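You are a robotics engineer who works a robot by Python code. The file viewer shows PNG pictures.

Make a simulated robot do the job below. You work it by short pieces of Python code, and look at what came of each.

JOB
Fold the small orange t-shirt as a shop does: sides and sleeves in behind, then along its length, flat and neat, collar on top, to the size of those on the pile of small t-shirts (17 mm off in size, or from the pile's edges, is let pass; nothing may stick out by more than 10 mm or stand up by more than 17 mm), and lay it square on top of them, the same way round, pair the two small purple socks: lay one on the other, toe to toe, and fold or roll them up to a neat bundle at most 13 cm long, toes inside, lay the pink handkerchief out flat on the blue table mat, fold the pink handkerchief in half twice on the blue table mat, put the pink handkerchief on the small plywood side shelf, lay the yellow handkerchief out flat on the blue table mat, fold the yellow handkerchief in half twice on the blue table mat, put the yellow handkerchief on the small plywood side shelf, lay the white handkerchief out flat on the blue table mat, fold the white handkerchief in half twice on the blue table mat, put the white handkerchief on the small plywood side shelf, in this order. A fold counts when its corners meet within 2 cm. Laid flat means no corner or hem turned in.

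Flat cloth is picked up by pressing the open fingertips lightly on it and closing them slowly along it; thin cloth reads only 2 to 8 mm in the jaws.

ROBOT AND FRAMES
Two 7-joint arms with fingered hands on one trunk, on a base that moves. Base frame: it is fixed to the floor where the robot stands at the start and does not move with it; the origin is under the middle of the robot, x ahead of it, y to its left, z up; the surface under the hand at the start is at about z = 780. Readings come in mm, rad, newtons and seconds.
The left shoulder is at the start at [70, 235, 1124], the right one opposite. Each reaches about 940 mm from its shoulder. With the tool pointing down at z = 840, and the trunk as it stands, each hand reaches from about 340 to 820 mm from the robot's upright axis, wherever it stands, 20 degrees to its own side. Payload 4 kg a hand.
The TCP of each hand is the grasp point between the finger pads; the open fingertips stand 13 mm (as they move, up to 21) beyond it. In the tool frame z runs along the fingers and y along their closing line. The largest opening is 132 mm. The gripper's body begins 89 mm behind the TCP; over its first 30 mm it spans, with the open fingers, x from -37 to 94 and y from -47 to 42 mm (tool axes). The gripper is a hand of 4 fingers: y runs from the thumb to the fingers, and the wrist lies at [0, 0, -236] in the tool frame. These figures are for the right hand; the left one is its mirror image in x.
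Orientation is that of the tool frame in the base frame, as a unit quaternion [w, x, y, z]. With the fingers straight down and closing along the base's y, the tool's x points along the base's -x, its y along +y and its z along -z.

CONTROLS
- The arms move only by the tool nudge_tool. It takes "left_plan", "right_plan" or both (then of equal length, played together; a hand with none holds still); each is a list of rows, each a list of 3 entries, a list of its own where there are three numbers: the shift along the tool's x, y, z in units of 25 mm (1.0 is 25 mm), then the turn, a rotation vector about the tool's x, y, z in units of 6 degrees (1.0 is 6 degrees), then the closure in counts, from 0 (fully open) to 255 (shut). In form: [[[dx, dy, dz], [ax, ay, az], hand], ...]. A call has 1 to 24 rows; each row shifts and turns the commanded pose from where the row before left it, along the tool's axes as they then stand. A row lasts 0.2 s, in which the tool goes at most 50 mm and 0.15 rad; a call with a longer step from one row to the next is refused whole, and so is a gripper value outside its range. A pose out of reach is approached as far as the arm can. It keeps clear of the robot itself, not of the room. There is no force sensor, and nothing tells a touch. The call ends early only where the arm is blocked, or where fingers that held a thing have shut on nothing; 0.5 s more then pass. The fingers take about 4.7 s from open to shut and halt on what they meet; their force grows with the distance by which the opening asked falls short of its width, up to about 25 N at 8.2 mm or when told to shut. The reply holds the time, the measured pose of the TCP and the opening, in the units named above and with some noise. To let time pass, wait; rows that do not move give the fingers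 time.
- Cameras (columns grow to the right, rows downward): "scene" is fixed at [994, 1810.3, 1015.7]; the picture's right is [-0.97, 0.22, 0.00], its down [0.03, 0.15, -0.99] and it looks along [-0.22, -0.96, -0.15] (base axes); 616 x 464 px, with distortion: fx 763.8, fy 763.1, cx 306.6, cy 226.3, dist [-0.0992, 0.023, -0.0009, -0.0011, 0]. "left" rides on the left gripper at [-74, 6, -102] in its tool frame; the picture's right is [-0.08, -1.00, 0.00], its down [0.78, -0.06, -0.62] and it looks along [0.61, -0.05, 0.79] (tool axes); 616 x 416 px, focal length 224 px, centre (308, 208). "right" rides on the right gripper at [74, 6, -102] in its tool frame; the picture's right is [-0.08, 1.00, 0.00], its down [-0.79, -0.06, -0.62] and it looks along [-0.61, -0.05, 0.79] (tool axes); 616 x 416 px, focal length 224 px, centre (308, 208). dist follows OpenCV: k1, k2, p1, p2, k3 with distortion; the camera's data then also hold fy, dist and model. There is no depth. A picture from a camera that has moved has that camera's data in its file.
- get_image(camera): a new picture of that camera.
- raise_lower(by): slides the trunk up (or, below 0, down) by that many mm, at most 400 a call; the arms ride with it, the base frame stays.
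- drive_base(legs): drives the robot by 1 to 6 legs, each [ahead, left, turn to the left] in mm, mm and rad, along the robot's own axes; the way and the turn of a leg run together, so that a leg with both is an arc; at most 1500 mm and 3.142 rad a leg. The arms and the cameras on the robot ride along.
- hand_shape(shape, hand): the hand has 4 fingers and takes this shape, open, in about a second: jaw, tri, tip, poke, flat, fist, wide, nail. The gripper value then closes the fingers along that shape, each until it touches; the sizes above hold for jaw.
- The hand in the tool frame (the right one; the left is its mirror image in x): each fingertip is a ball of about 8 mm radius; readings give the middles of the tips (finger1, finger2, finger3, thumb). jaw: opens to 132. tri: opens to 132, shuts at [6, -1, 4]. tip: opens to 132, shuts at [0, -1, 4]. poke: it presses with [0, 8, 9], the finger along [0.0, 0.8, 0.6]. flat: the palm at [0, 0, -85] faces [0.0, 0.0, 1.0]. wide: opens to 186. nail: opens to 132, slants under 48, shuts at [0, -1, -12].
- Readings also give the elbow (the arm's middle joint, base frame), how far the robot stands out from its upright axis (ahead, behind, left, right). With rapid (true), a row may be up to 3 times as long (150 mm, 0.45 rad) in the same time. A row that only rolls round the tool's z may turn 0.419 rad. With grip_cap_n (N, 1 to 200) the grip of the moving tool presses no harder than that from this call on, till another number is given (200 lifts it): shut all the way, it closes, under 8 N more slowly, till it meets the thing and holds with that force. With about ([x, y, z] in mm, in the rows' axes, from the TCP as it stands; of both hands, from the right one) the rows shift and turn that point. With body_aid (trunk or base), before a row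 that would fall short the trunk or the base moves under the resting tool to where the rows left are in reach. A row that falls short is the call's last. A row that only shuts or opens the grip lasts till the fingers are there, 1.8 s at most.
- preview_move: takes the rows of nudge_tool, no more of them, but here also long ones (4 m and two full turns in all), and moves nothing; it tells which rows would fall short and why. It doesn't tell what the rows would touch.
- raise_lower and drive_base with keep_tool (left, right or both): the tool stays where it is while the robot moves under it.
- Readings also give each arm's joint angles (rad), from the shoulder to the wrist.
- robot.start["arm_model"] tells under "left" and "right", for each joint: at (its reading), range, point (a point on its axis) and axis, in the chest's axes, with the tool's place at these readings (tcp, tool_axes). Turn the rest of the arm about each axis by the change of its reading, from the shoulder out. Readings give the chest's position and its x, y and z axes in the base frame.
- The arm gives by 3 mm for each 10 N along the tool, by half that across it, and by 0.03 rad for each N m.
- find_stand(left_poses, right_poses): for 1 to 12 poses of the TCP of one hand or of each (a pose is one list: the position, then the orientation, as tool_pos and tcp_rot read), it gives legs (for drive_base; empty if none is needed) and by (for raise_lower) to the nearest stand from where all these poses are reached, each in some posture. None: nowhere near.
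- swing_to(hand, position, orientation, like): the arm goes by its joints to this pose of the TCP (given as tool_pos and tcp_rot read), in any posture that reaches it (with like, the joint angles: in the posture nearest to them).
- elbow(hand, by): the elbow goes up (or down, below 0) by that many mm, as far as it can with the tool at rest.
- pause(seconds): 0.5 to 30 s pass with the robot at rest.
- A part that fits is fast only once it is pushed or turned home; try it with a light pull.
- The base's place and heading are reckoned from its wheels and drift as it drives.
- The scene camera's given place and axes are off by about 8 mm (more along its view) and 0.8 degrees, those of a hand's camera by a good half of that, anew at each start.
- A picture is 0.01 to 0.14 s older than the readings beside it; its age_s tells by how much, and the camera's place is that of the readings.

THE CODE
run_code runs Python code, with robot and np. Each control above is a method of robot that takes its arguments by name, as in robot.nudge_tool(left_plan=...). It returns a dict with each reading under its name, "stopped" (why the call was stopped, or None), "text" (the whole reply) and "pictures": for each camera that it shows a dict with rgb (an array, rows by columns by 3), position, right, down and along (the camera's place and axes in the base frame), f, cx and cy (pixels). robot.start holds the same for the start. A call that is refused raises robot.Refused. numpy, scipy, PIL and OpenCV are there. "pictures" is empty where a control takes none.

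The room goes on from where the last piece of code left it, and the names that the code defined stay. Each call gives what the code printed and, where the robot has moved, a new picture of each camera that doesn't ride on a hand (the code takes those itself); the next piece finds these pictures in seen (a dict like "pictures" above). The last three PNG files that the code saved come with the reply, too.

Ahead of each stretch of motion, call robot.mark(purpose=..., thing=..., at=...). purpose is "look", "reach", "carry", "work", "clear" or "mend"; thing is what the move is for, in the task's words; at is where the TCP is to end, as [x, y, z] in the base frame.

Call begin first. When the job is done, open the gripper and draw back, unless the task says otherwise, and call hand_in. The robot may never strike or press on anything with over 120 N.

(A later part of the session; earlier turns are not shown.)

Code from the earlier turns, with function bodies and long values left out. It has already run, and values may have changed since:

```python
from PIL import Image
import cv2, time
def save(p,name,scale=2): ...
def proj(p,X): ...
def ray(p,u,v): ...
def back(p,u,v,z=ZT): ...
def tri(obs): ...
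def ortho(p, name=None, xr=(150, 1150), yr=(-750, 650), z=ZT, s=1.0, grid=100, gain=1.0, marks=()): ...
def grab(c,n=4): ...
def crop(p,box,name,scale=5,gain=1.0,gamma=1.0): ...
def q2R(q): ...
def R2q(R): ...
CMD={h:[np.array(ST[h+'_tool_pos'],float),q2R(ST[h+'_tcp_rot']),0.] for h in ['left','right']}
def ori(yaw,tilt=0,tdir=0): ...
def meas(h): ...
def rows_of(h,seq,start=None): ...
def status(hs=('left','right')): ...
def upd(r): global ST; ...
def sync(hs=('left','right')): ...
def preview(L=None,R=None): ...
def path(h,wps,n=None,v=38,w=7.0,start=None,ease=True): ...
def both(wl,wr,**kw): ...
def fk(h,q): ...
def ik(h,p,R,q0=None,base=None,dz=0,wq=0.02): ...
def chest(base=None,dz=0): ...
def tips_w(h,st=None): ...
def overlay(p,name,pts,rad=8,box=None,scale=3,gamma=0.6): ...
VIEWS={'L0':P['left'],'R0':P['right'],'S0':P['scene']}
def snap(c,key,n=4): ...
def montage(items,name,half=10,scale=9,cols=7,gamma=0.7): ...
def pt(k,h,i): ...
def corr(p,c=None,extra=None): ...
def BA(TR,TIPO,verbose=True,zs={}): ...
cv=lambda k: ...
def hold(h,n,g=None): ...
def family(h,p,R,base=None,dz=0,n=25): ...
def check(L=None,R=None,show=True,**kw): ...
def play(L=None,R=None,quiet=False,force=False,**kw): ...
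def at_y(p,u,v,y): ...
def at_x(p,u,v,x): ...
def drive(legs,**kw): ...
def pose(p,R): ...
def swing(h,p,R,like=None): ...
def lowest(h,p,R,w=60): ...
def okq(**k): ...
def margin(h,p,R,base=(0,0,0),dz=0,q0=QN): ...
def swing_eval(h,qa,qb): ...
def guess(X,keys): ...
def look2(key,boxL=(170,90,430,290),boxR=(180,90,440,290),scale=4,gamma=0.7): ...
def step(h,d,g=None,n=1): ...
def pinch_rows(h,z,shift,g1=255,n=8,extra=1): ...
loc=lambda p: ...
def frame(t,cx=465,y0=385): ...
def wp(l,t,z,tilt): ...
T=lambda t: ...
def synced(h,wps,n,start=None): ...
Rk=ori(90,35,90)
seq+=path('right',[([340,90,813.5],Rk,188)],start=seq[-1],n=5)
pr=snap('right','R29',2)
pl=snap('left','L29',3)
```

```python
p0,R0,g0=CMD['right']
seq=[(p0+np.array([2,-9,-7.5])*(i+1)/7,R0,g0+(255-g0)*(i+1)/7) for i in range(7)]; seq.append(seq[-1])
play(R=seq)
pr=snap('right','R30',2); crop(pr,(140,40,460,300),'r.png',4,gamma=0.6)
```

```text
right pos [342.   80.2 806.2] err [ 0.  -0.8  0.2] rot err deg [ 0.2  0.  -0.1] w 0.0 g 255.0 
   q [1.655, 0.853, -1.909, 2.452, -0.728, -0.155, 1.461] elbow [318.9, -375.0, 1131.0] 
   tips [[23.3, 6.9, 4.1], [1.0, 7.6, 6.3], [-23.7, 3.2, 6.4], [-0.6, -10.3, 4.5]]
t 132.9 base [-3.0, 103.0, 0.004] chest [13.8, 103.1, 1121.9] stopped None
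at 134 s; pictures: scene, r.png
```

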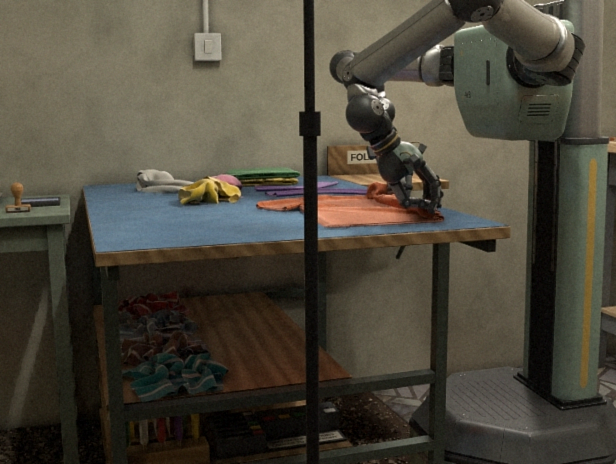

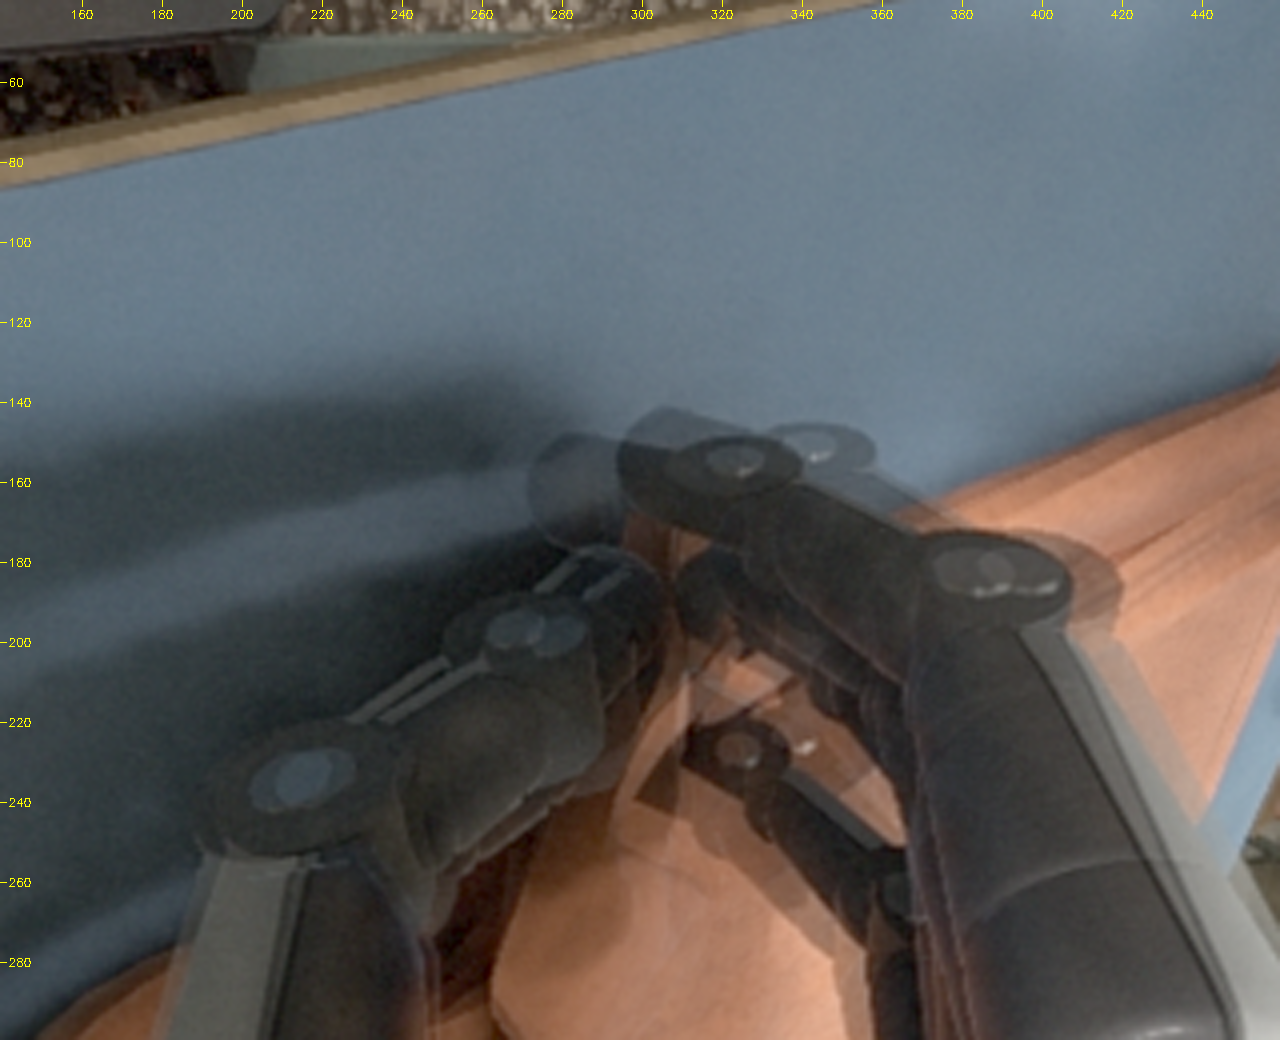

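```python
for tl_ in [55,48,42,35]:
    wr=[([365,72,835],ori(90,25,110),255),([400,58,868],ori(90,22,160),255),([428,52,872],ori(90,28,180),255),([465,50,846],ori(90,tl_-8,180),255),([497,50,820],ori(90,tl_,180),255)]
    sr=synced('right',wr,16)
    if okq(R=sr): print(tl_); break
robot.mark(purpose='work',thing='small orange t-shirt',at=[497,50,820])
play(R=sr)
pr=snap('right','R31',2); save(pr,'r.png'); pl=snap('left','L31',2); save(pl,'l.png'); s=snap('scene','S31'); crop(s,(230,150,480,250),'s.png',6,gamma=0.8)
```

```text
35
right pos [496.7  52.8 821.3] err [-0.3  2.8  1.3] rot err deg [0.3 0.5 0.1] w 0.0 g 255 
   q [1.881, -0.089, -2.407, 1.124, -1.271, 1.19, 0.974] elbow [403.0, -80.9, 1207.0] 
   tips [[23.0, -9.7, -1.0], [-0.3, 13.2, 9.7], [-22.7, -3.9, 3.6], [-0.1, -1.4, 1.3]]
t 137.5 base [-3.0, 103.0, 0.004] chest [15.0, 104.2, 1125.2] stopped None
at 138 s; pictures: scene, r.png, l.png, s.png
```

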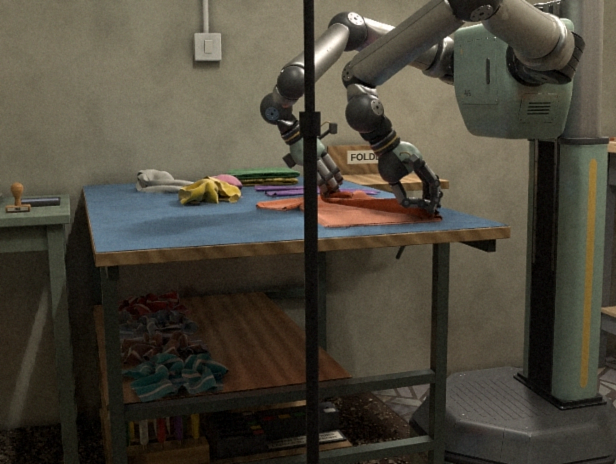

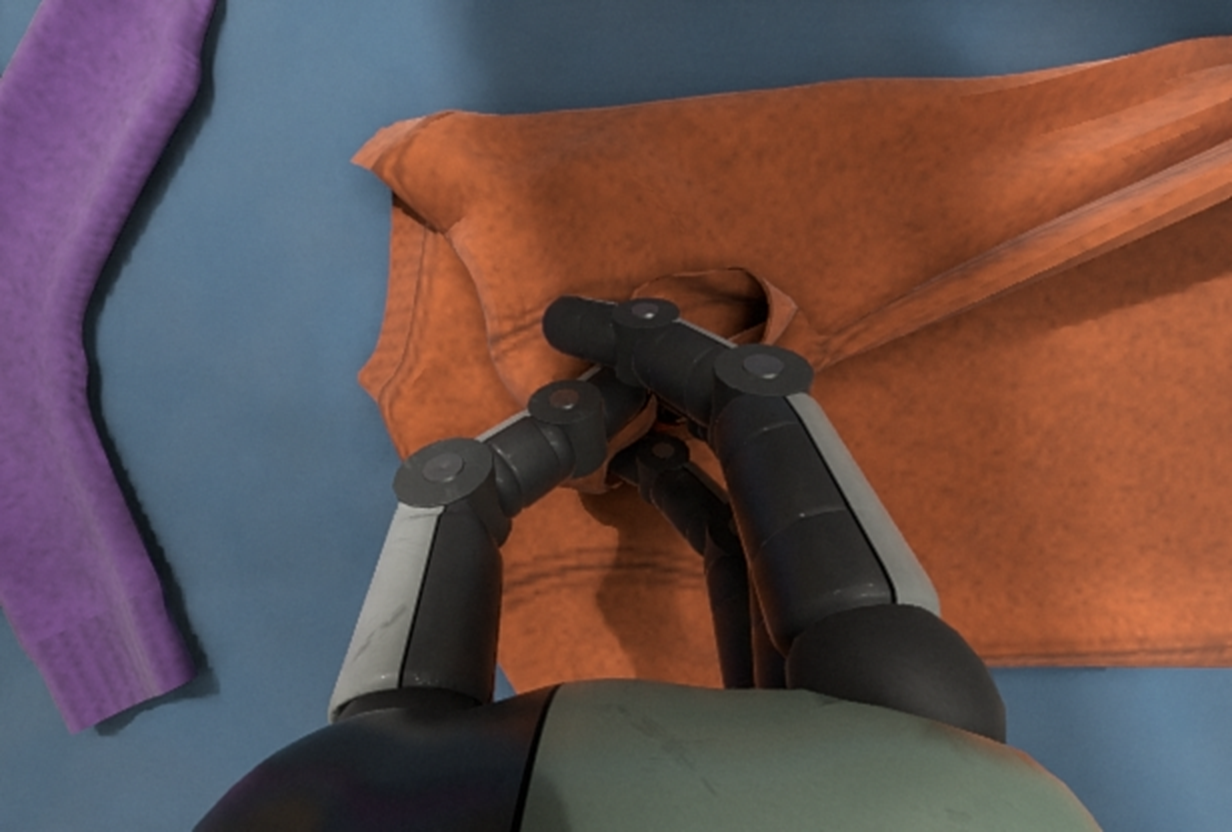

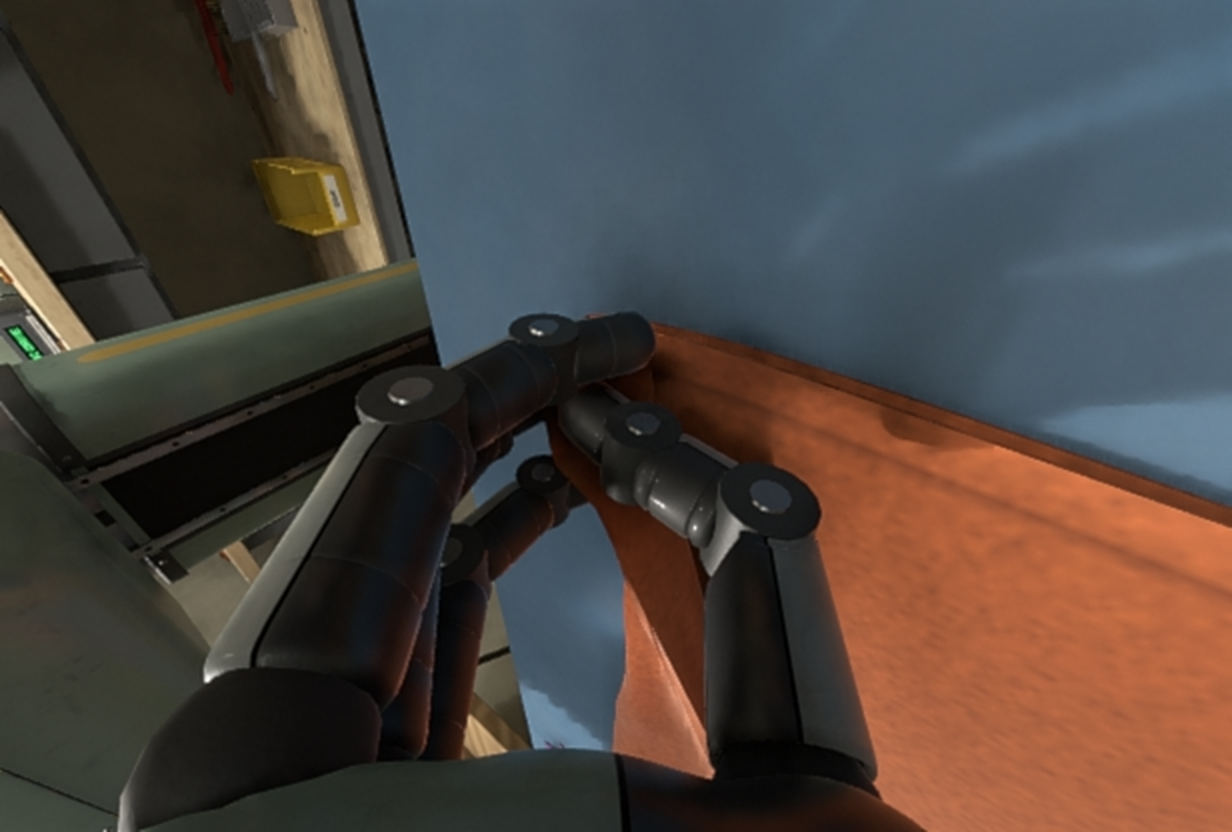

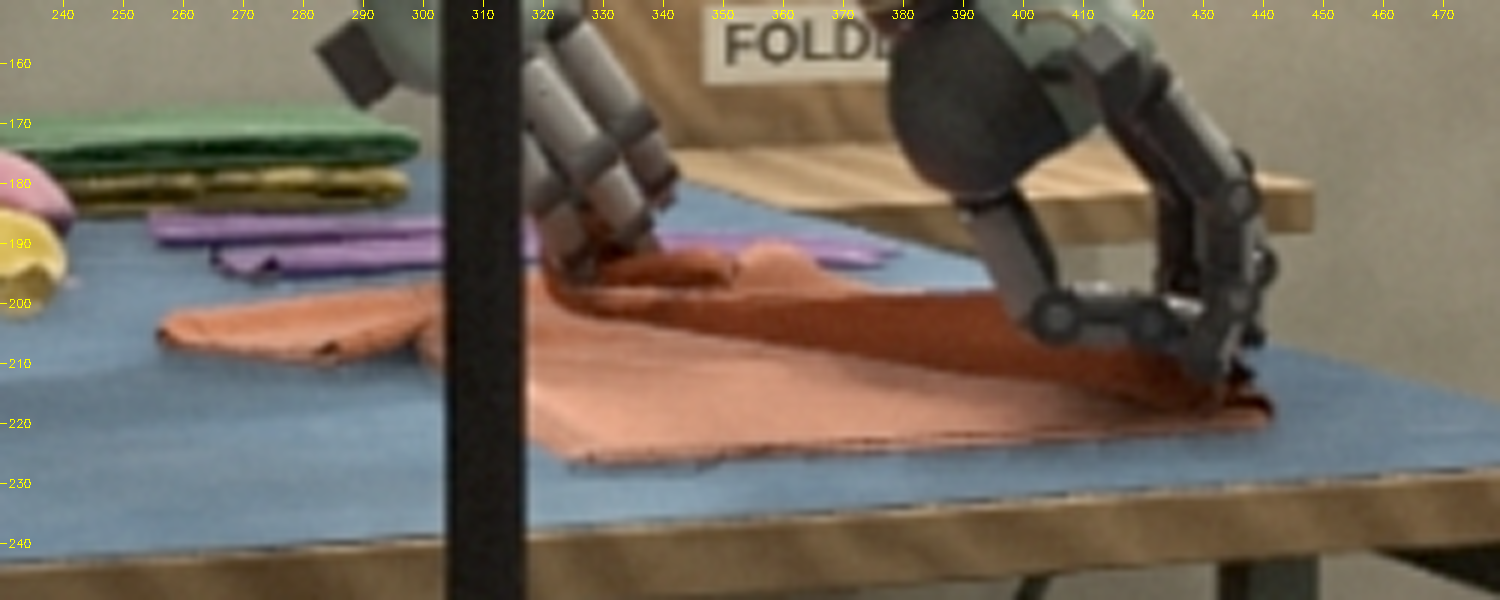

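```python
ortho(cv('R31'),'c.png',z=794,xr=(300,660),yr=(-130,400),s=2.6,grid=50,gain=1.1)
ortho(cv('L31'),'b.png',z=792,xr=(300,560),yr=(-130,450),s=2.2,grid=50)
```

```text
at 138 s; pictures: c.png, b.png
```

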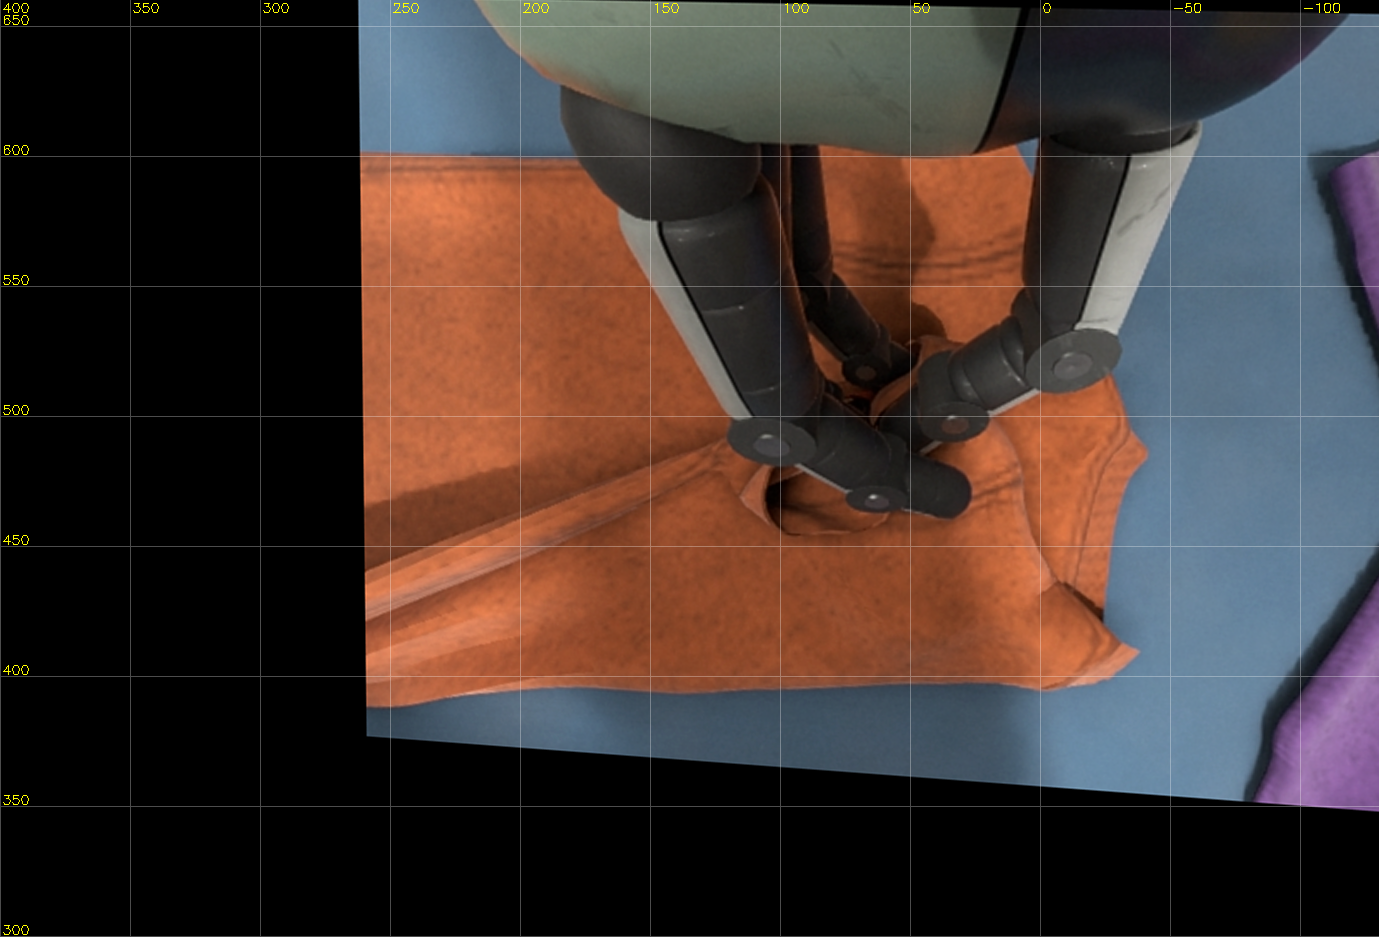

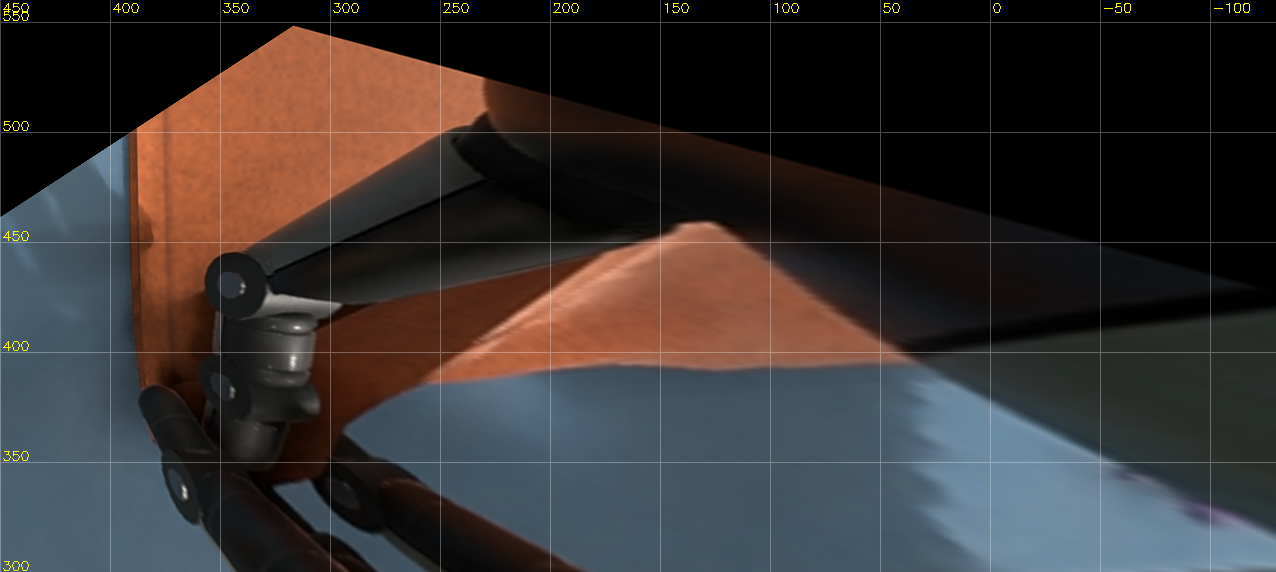

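```python
robot.mark(purpose='mend',thing='small orange t-shirt',at=[490,15,885])
p0,R0,_=CMD['right']
seq=[(p0+[0,0,2],R0,235),(p0+[0,0,4],R0,215),(p0+[0,0,6],R0,195),(p0+[0,0,8],R0,180),(p0+[0,0,9],R0,180)]
seq+=path('right',[(p0+[2,0,40],ori(100,22,180),175),([485,10,888],T(0),170)],start=seq[-1],n=16)
play(R=seq)
pr=snap('right','R32',2); save(pr,'r.png'); s=snap('scene','S32'); crop(s,(230,150,480,250),'s.png',6,gamma=0.8)
ortho(cv('R32'),'c.png',z=795,xr=(320,720),yr=(-80,400),s=2.6,grid=50,gain=1.3)
```

```text
right pos [485.3   9.8 887. ] err [ 0.3 -0.2 -1. ] rot err deg [ 0.2  0.  -0.2] w 43.4 g 170 
   q [2.255, 0.346, -2.187, 1.983, -0.993, 0.438, -0.002] elbow [340.1, -225.9, 1322.2] 
   tips [[23.3, 29.6, 4.8], [-0.1, 29.7, 5.6], [-22.4, 30.4, 4.9], [0.9, -31.3, 3.7]]
t 142.3 base [-3.0, 103.0, 0.004] chest [14.2, 103.4, 1125.3] stopped None
at 142 s; pictures: scene, r.png, s.png, c.png
```

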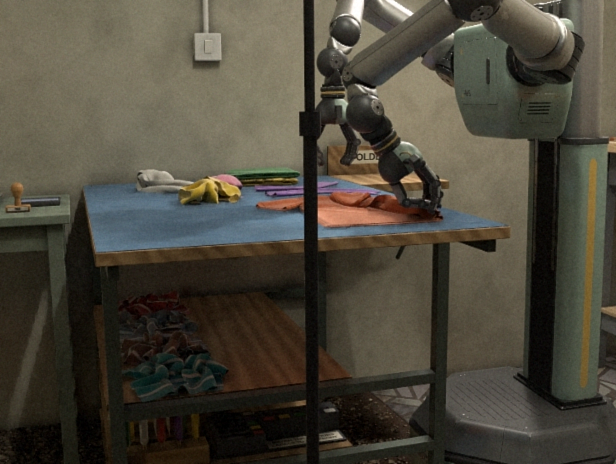

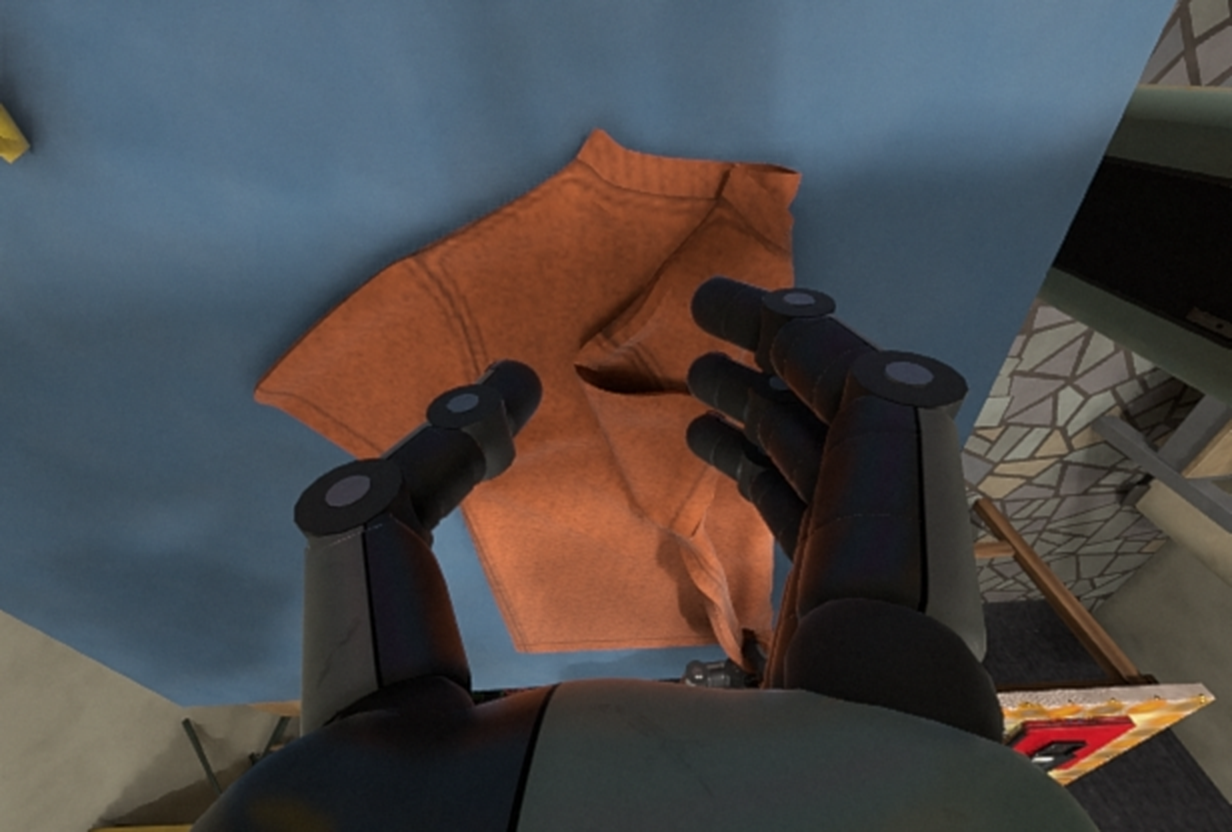

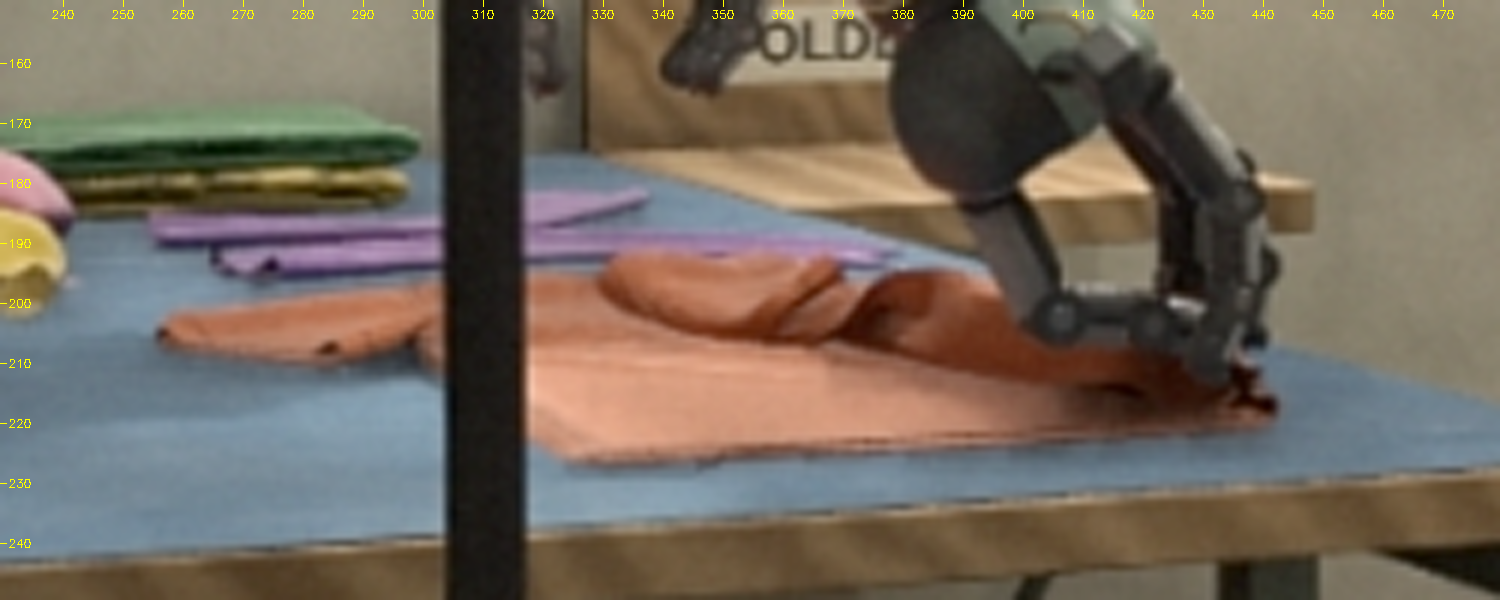

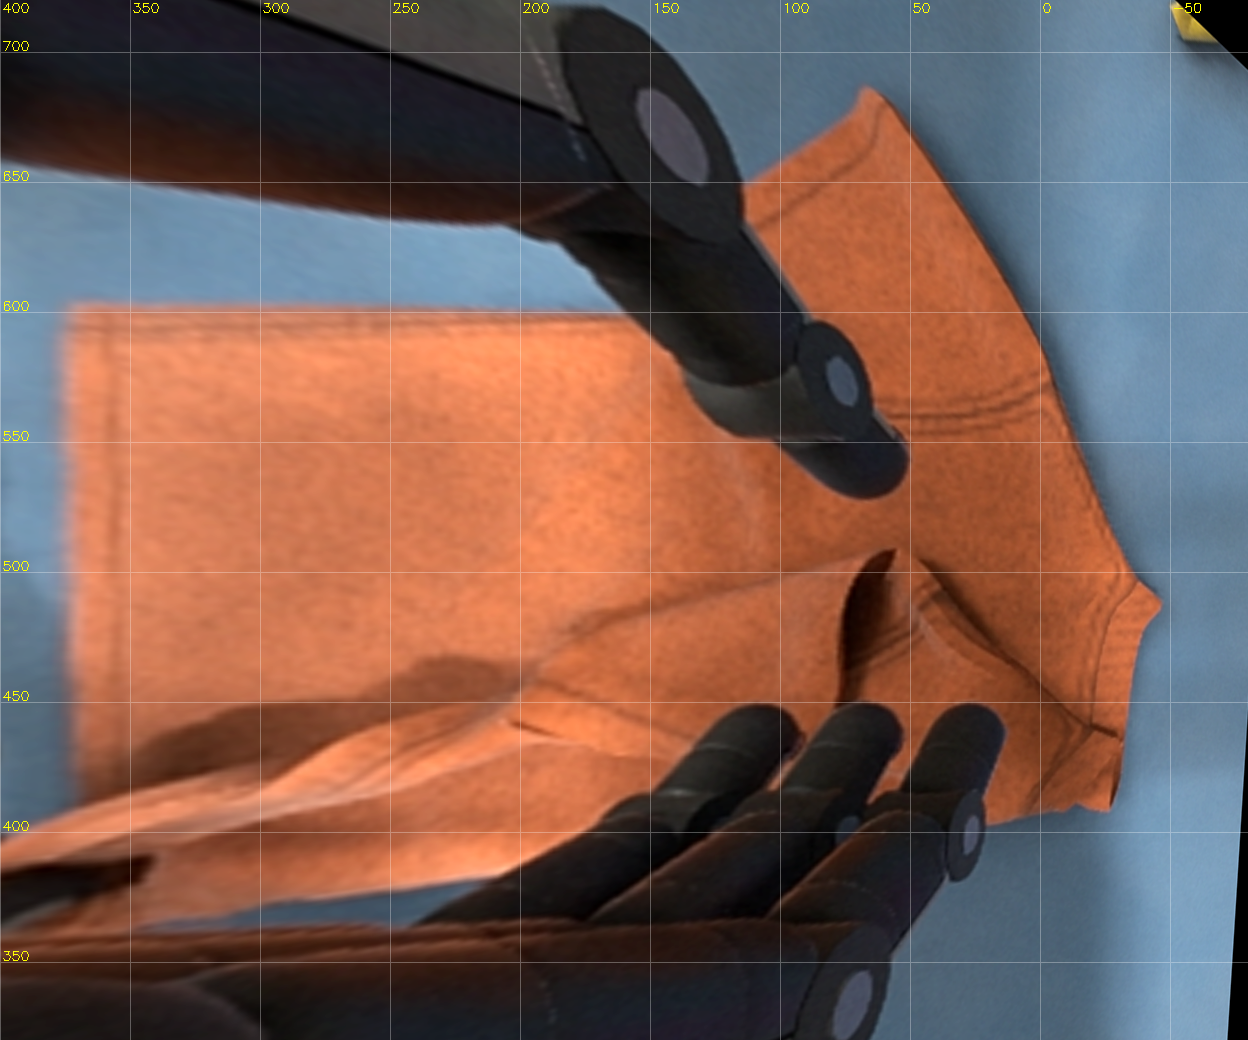

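```python
robot.mark(purpose='mend',thing='small orange t-shirt',at=[495,76,803])
Rs=ori(186); g=np.array([495,76,803.])
seq=path('right',[(g+[0,-8,35],Rs,184),(g,Rs,184)],n=7)
play(R=seq)
pr=snap('right','R33',2); crop(pr,(140,60,460,300),'l.png',4,gamma=0.6)
```

```text
right pos [495.   76.3 803. ] err [0.  0.3 0. ] rot err deg [-0.2  0.1 -0.2] w 36.8 g 184 
   q [2.058, 0.129, -2.211, 1.819, -0.913, 0.326, -0.028] elbow [384.9, -153.0, 1270.1] 
   tips [[22.2, 26.0, 4.3], [0.1, 26.5, 6.2], [-23.3, 25.8, 4.9], [0.2, -28.3, 3.0]]
t 144.0 base [-3.0, 103.0, 0.004] chest [14.1, 103.9, 1125.3] stopped None
at 144 s; pictures: scene, l.png
```

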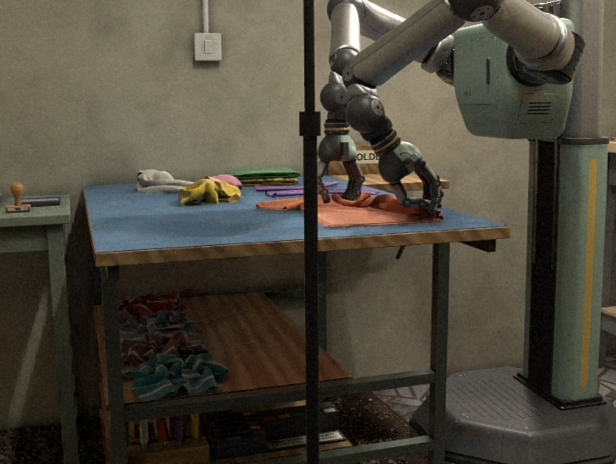

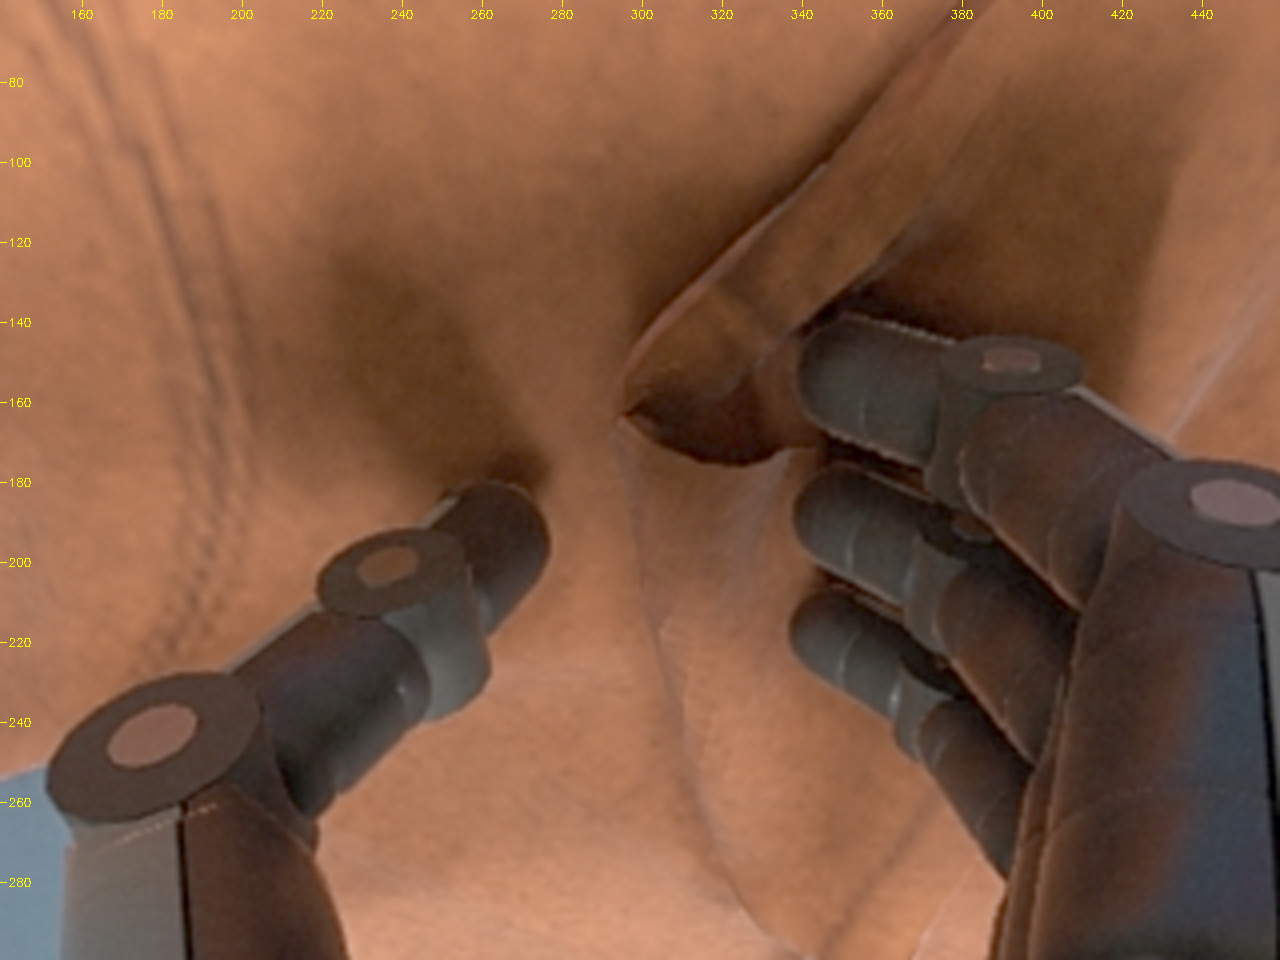

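```python
play(R=pinch_rows('right',803.5,[-9,-1,0],n=7,extra=2))
time.sleep(1)
pr=snap('right','R34',1); crop(pr,(140,60,460,300),'l.png',4,gamma=0.6)
```

```text
right pos [485.9  75.4 804. ] err [-0.1  0.4  0.5] rot err deg [-0.2 -0.  -0.2] w 0.0 g 255.0 
   q [2.063, 0.14, -2.201, 1.854, -0.916, 0.312, -0.009] elbow [384.0, -156.0, 1272.0] 
   tips [[23.1, 3.9, 5.2], [0.4, 7.0, 5.9], [-23.0, 3.1, 4.6], [0.0, -11.3, 5.2]]
t 146.4 base [-3.0, 103.0, 0.004] chest [13.8, 103.9, 1125.3] stopped None
at 147 s; pictures: scene, l.png
```

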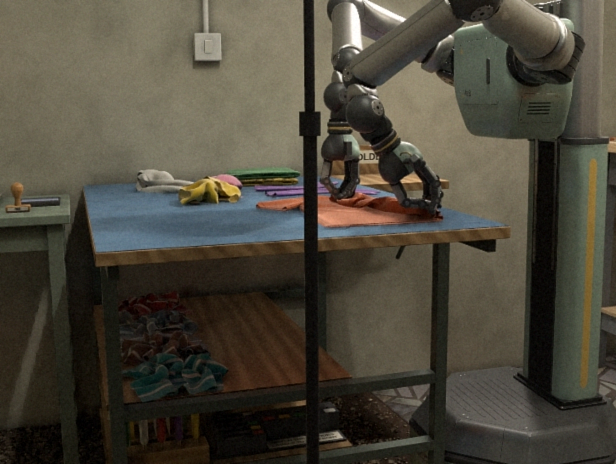

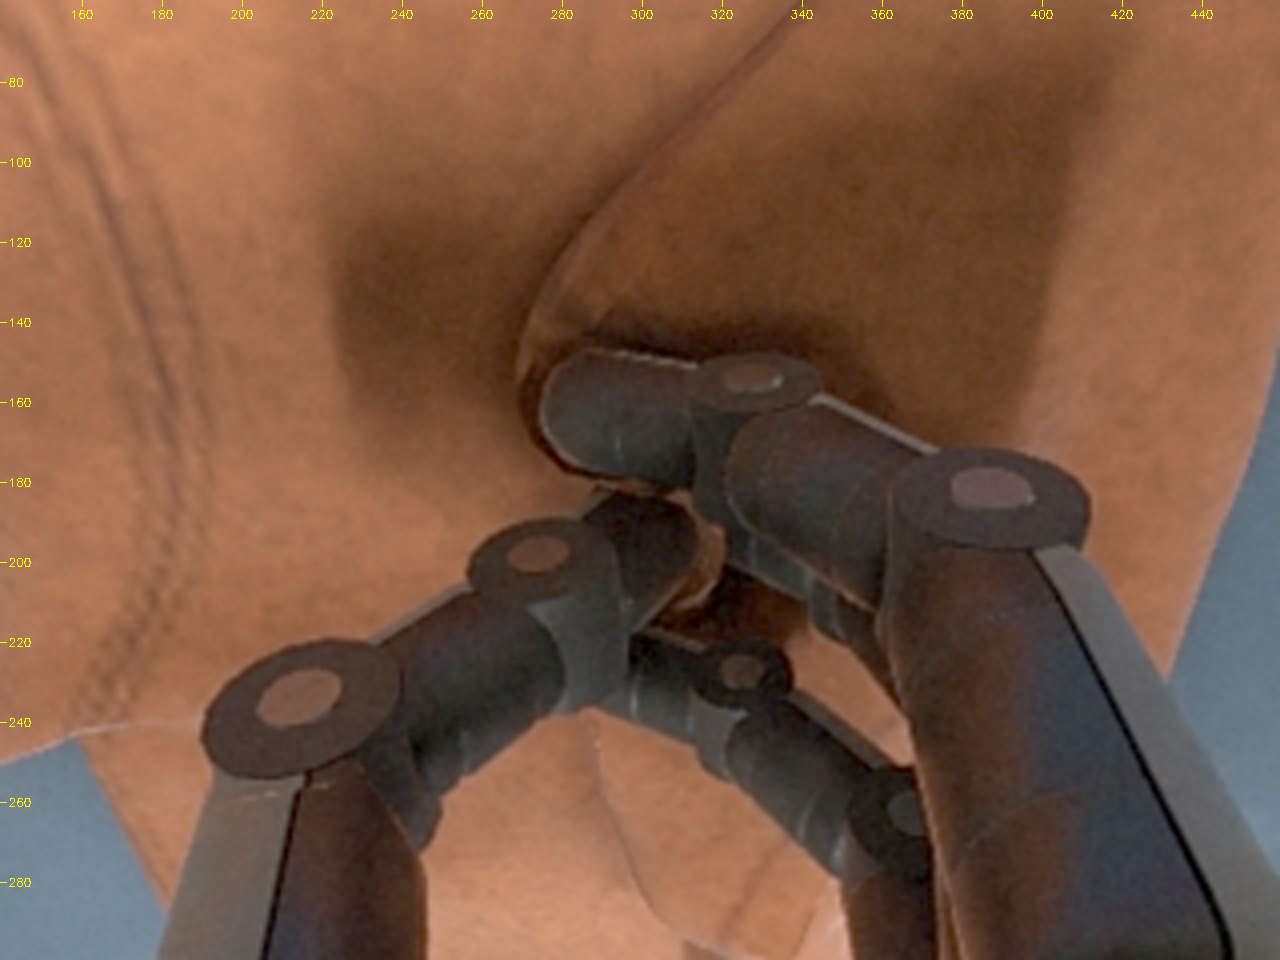

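```python
robot.mark(purpose='mend',thing='small orange t-shirt',at=[295,20,820])
wr=[([466,62,834],ori(184,5,180),255),([432,44,870],T(8),255),([392,30,888],T(10),255),([352,22,870],T(12),255),([318,19,843],T(14),255),([294,18,820],T(15),255)]
wl=[([380,366,813],T(36),255),([378,366,816],T(34),255),([366,366,826],T(26),255),([345,366,830],T(18),255),([328,366,824],T(15),255),([316,366,816],T(16),255)]
sl=synced('left',wl,17); sr=synced('right',wr,17)
play(L=sl,R=sr)
pl=snap('left','L35',2); pr=snap('right','R35',2); save(pl,'l.png'); save(pr,'r.png'); s=snap('scene','S35'); crop(s,(230,150,480,250),'s.png',6,gamma=0.8)
```

```text
left pos [316.  366.3 816.1] err [0.  0.3 0.1] rot err deg [-0.2  0.   0. ] w 0.0 g 255 
   q [2.121, 0.956, -2.243, 2.389, -1.265, 0.321, -0.243] elbow [267.1, 607.8, 1223.2] 
   tips [[-22.6, -5.9, 0.7], [1.0, 15.7, 7.6], [23.4, -5.1, 0.3], [0.3, 1.7, -2.1]]
right pos [293.7  18.7 819.3] err [-0.3  0.7 -0.7] rot err deg [ 0.2  0.  -0.2] w 0.0 g 255 
   q [2.072, 0.37, -2.093, 2.367, -0.93, 0.342, 0.354] elbow [369.0, -232.9, 1270.9] 
   tips [[23.2, -8.5, -0.8], [0.5, 16.0, 9.0], [-23.2, -10.7, -0.6], [-0.5, 2.9, -1.0]]
t 151.1 base [-3.0, 103.0, 0.004] chest [13.5, 103.6, 1125.5] stopped None
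at 151 s; pictures: scene, l.png, r.png, s.png
```

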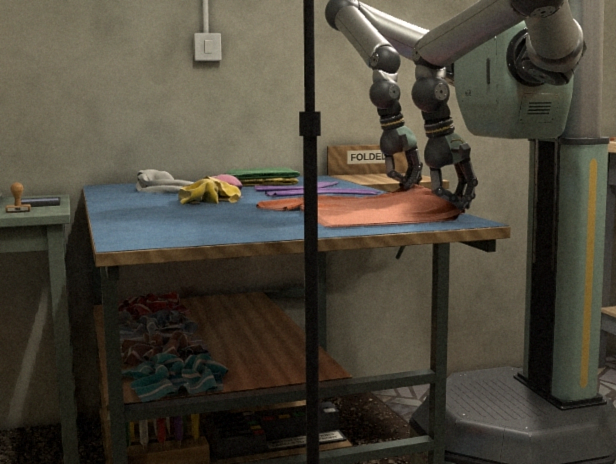

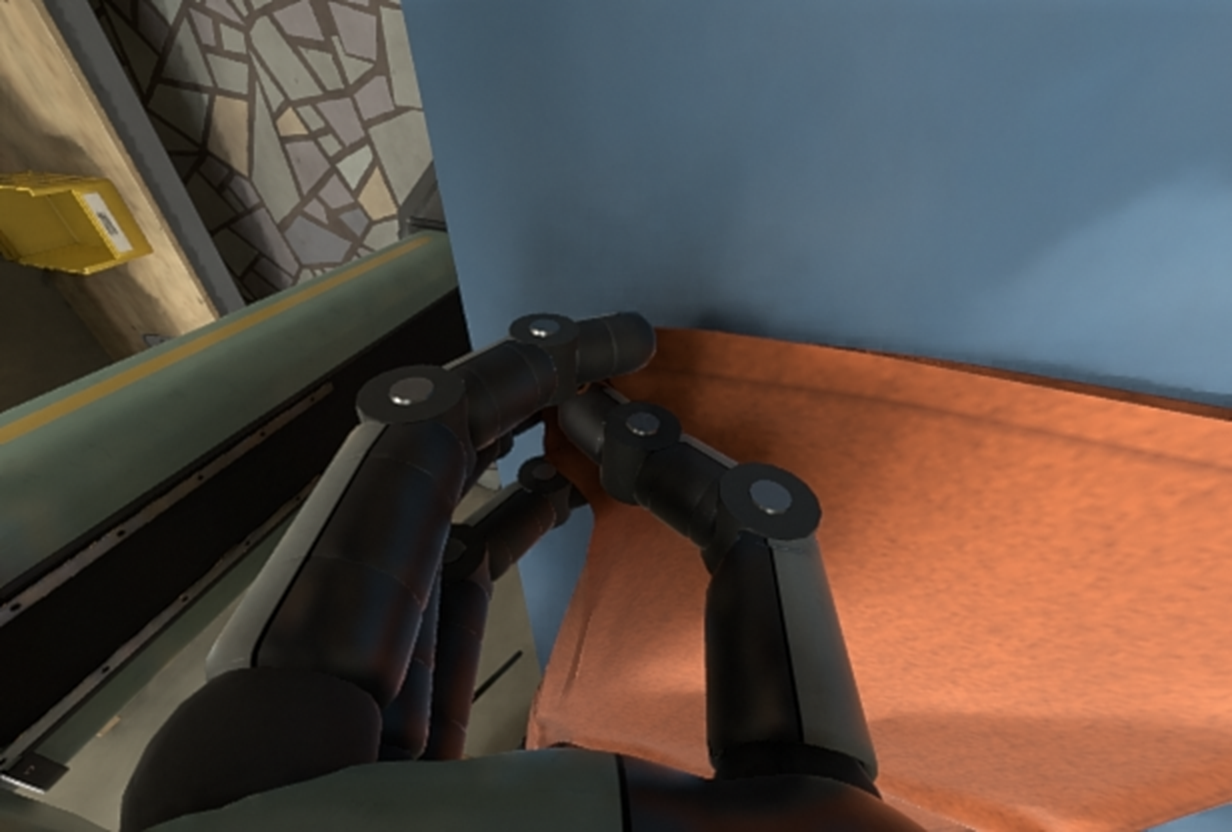

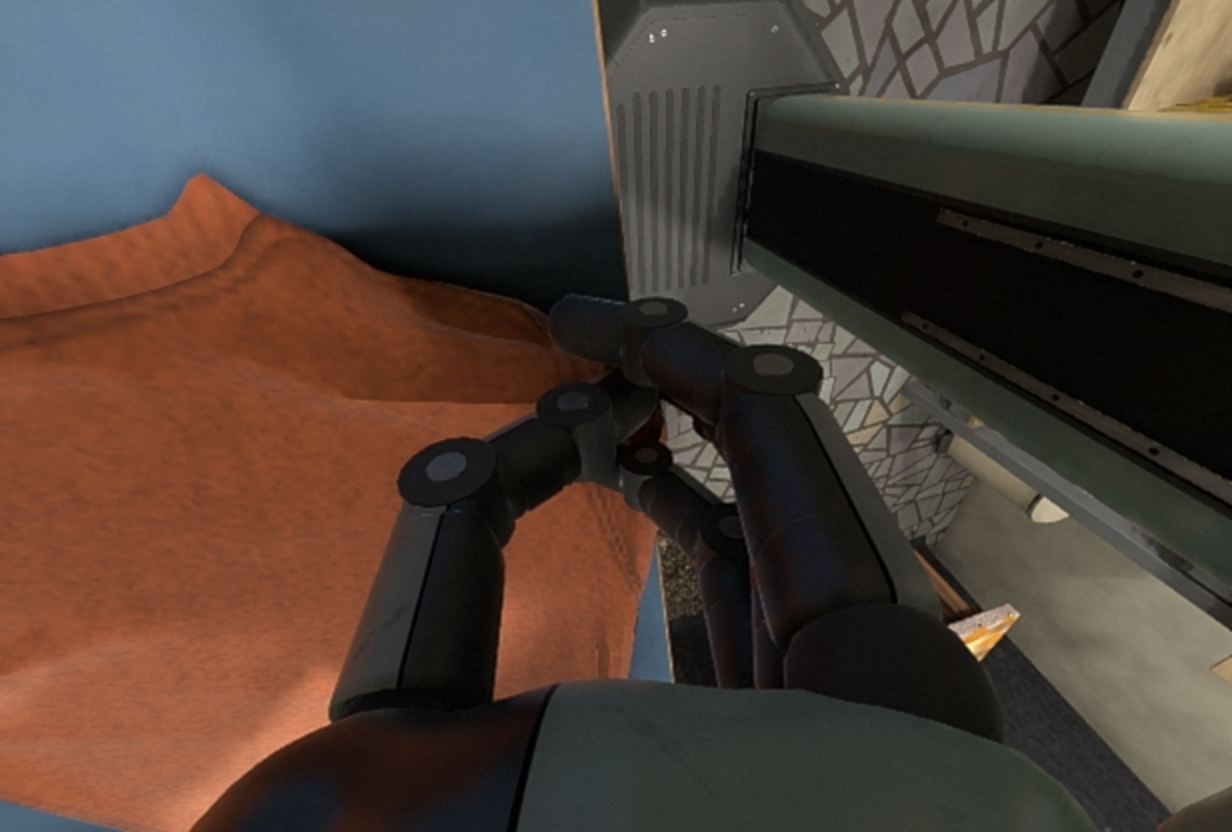

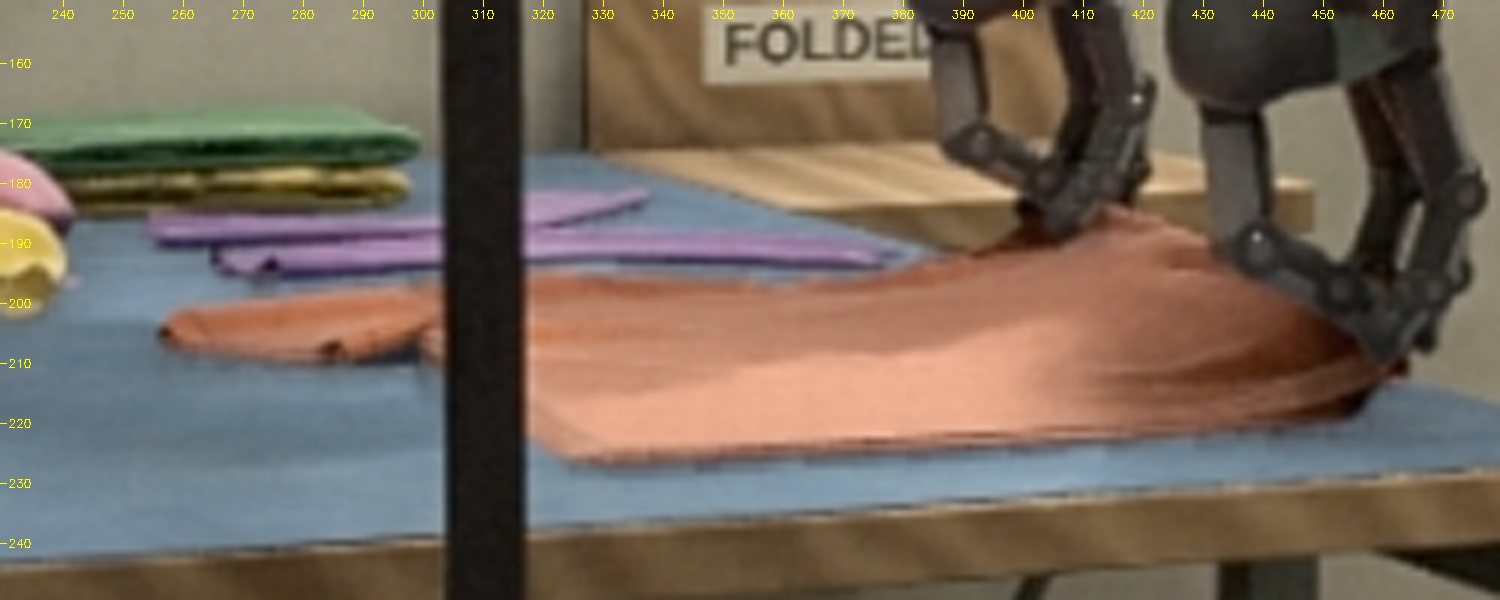

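```python
ortho(cv('R35'),'b.png',z=789,xr=(260,560),yr=(-100,300),s=2.6,grid=50,gain=1.3)
wl=[([326,366,825],T(15),255),([346,366,831],T(18),255),([366,366,826],T(27),255),([379,366,813],T(34),255)]
wr=[([320,18,845],T(15),255),([349,18,861],T(18),255),([377,19,841],T(27),255),([400,21,815],T(34),255)]
sl=synced('left',wl,13); sr=synced('right',wr,13)
robot.mark(purpose='work',thing='small orange t-shirt',at=[400,21,815])
play(L=sl,R=sr)
pl=snap('left','L36',2); pr=snap('right','R36',2); save(pr,'r.png'); s=snap('scene','S36')
a=ortho(cv('L36'),'l.png',z=792,xr=(280,500),yr=(-100,420),s=2.4,grid=50); b=ortho(cv('R36'),'c.png',z=792,xr=(280,500),yr=(-100,420),s=2.4,grid=50,gain=1.4)
def stack(names,out,ax=0):
    ims=[np.array(Image.open(n).convert('RGB')) for n in names]
    m=max(i.shape[1-ax] for i in ims); ims=[np.pad(i,((0,0),(0,m-i.shape[1]),(0,0)) if ax==0 else ((0,m-i.shape[0]),(0,0),(0,0))) for i in ims]
    Image.fromarray(np.concatenate(ims,ax)).save(out)
save(pr,'r.png'); ortho(cv('R35'),'b.png',z=789,xr=(260,560),yr=(-100,300),s=2.6,grid=50,gain=1.3); stack(['l.png','c.png'],'c.png')
```

```text
left pos [379.7 365.6 813.3] err [ 0.7 -0.4  0.3] rot err deg [-0.1 -0.1  0.1] w 0.0 g 255 
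   q [1.99, 0.663, -2.299, 1.868, -1.346, 0.696, -0.571] elbow [341.0, 533.0, 1222.1] 
   tips [[-22.6, -5.9, 0.7], [1.0, 15.7, 7.6], [23.4, -5.1, 0.3], [0.3, 1.7, -2.1]]
right pos [400.8  21.6 814.4] err [ 0.8  0.6 -0.6] rot err deg [ 0.1 -0.1 -0.2] w 0.0 g 255 
   q [1.977, 0.222, -2.26, 1.73, -1.011, 0.878, -0.15] elbow [392.0, -186.0, 1242.1] 
   tips [[23.2, -9.2, -0.9], [0.0, 16.0, 9.3], [-23.2, -10.7, -0.6], [-0.4, 3.9, -2.2]]
t 154.3 base [-3.0, 103.0, 0.004] chest [14.5, 103.6, 1125.1] stopped None
at 154 s; pictures: scene, r.png, b.png, c.png
```

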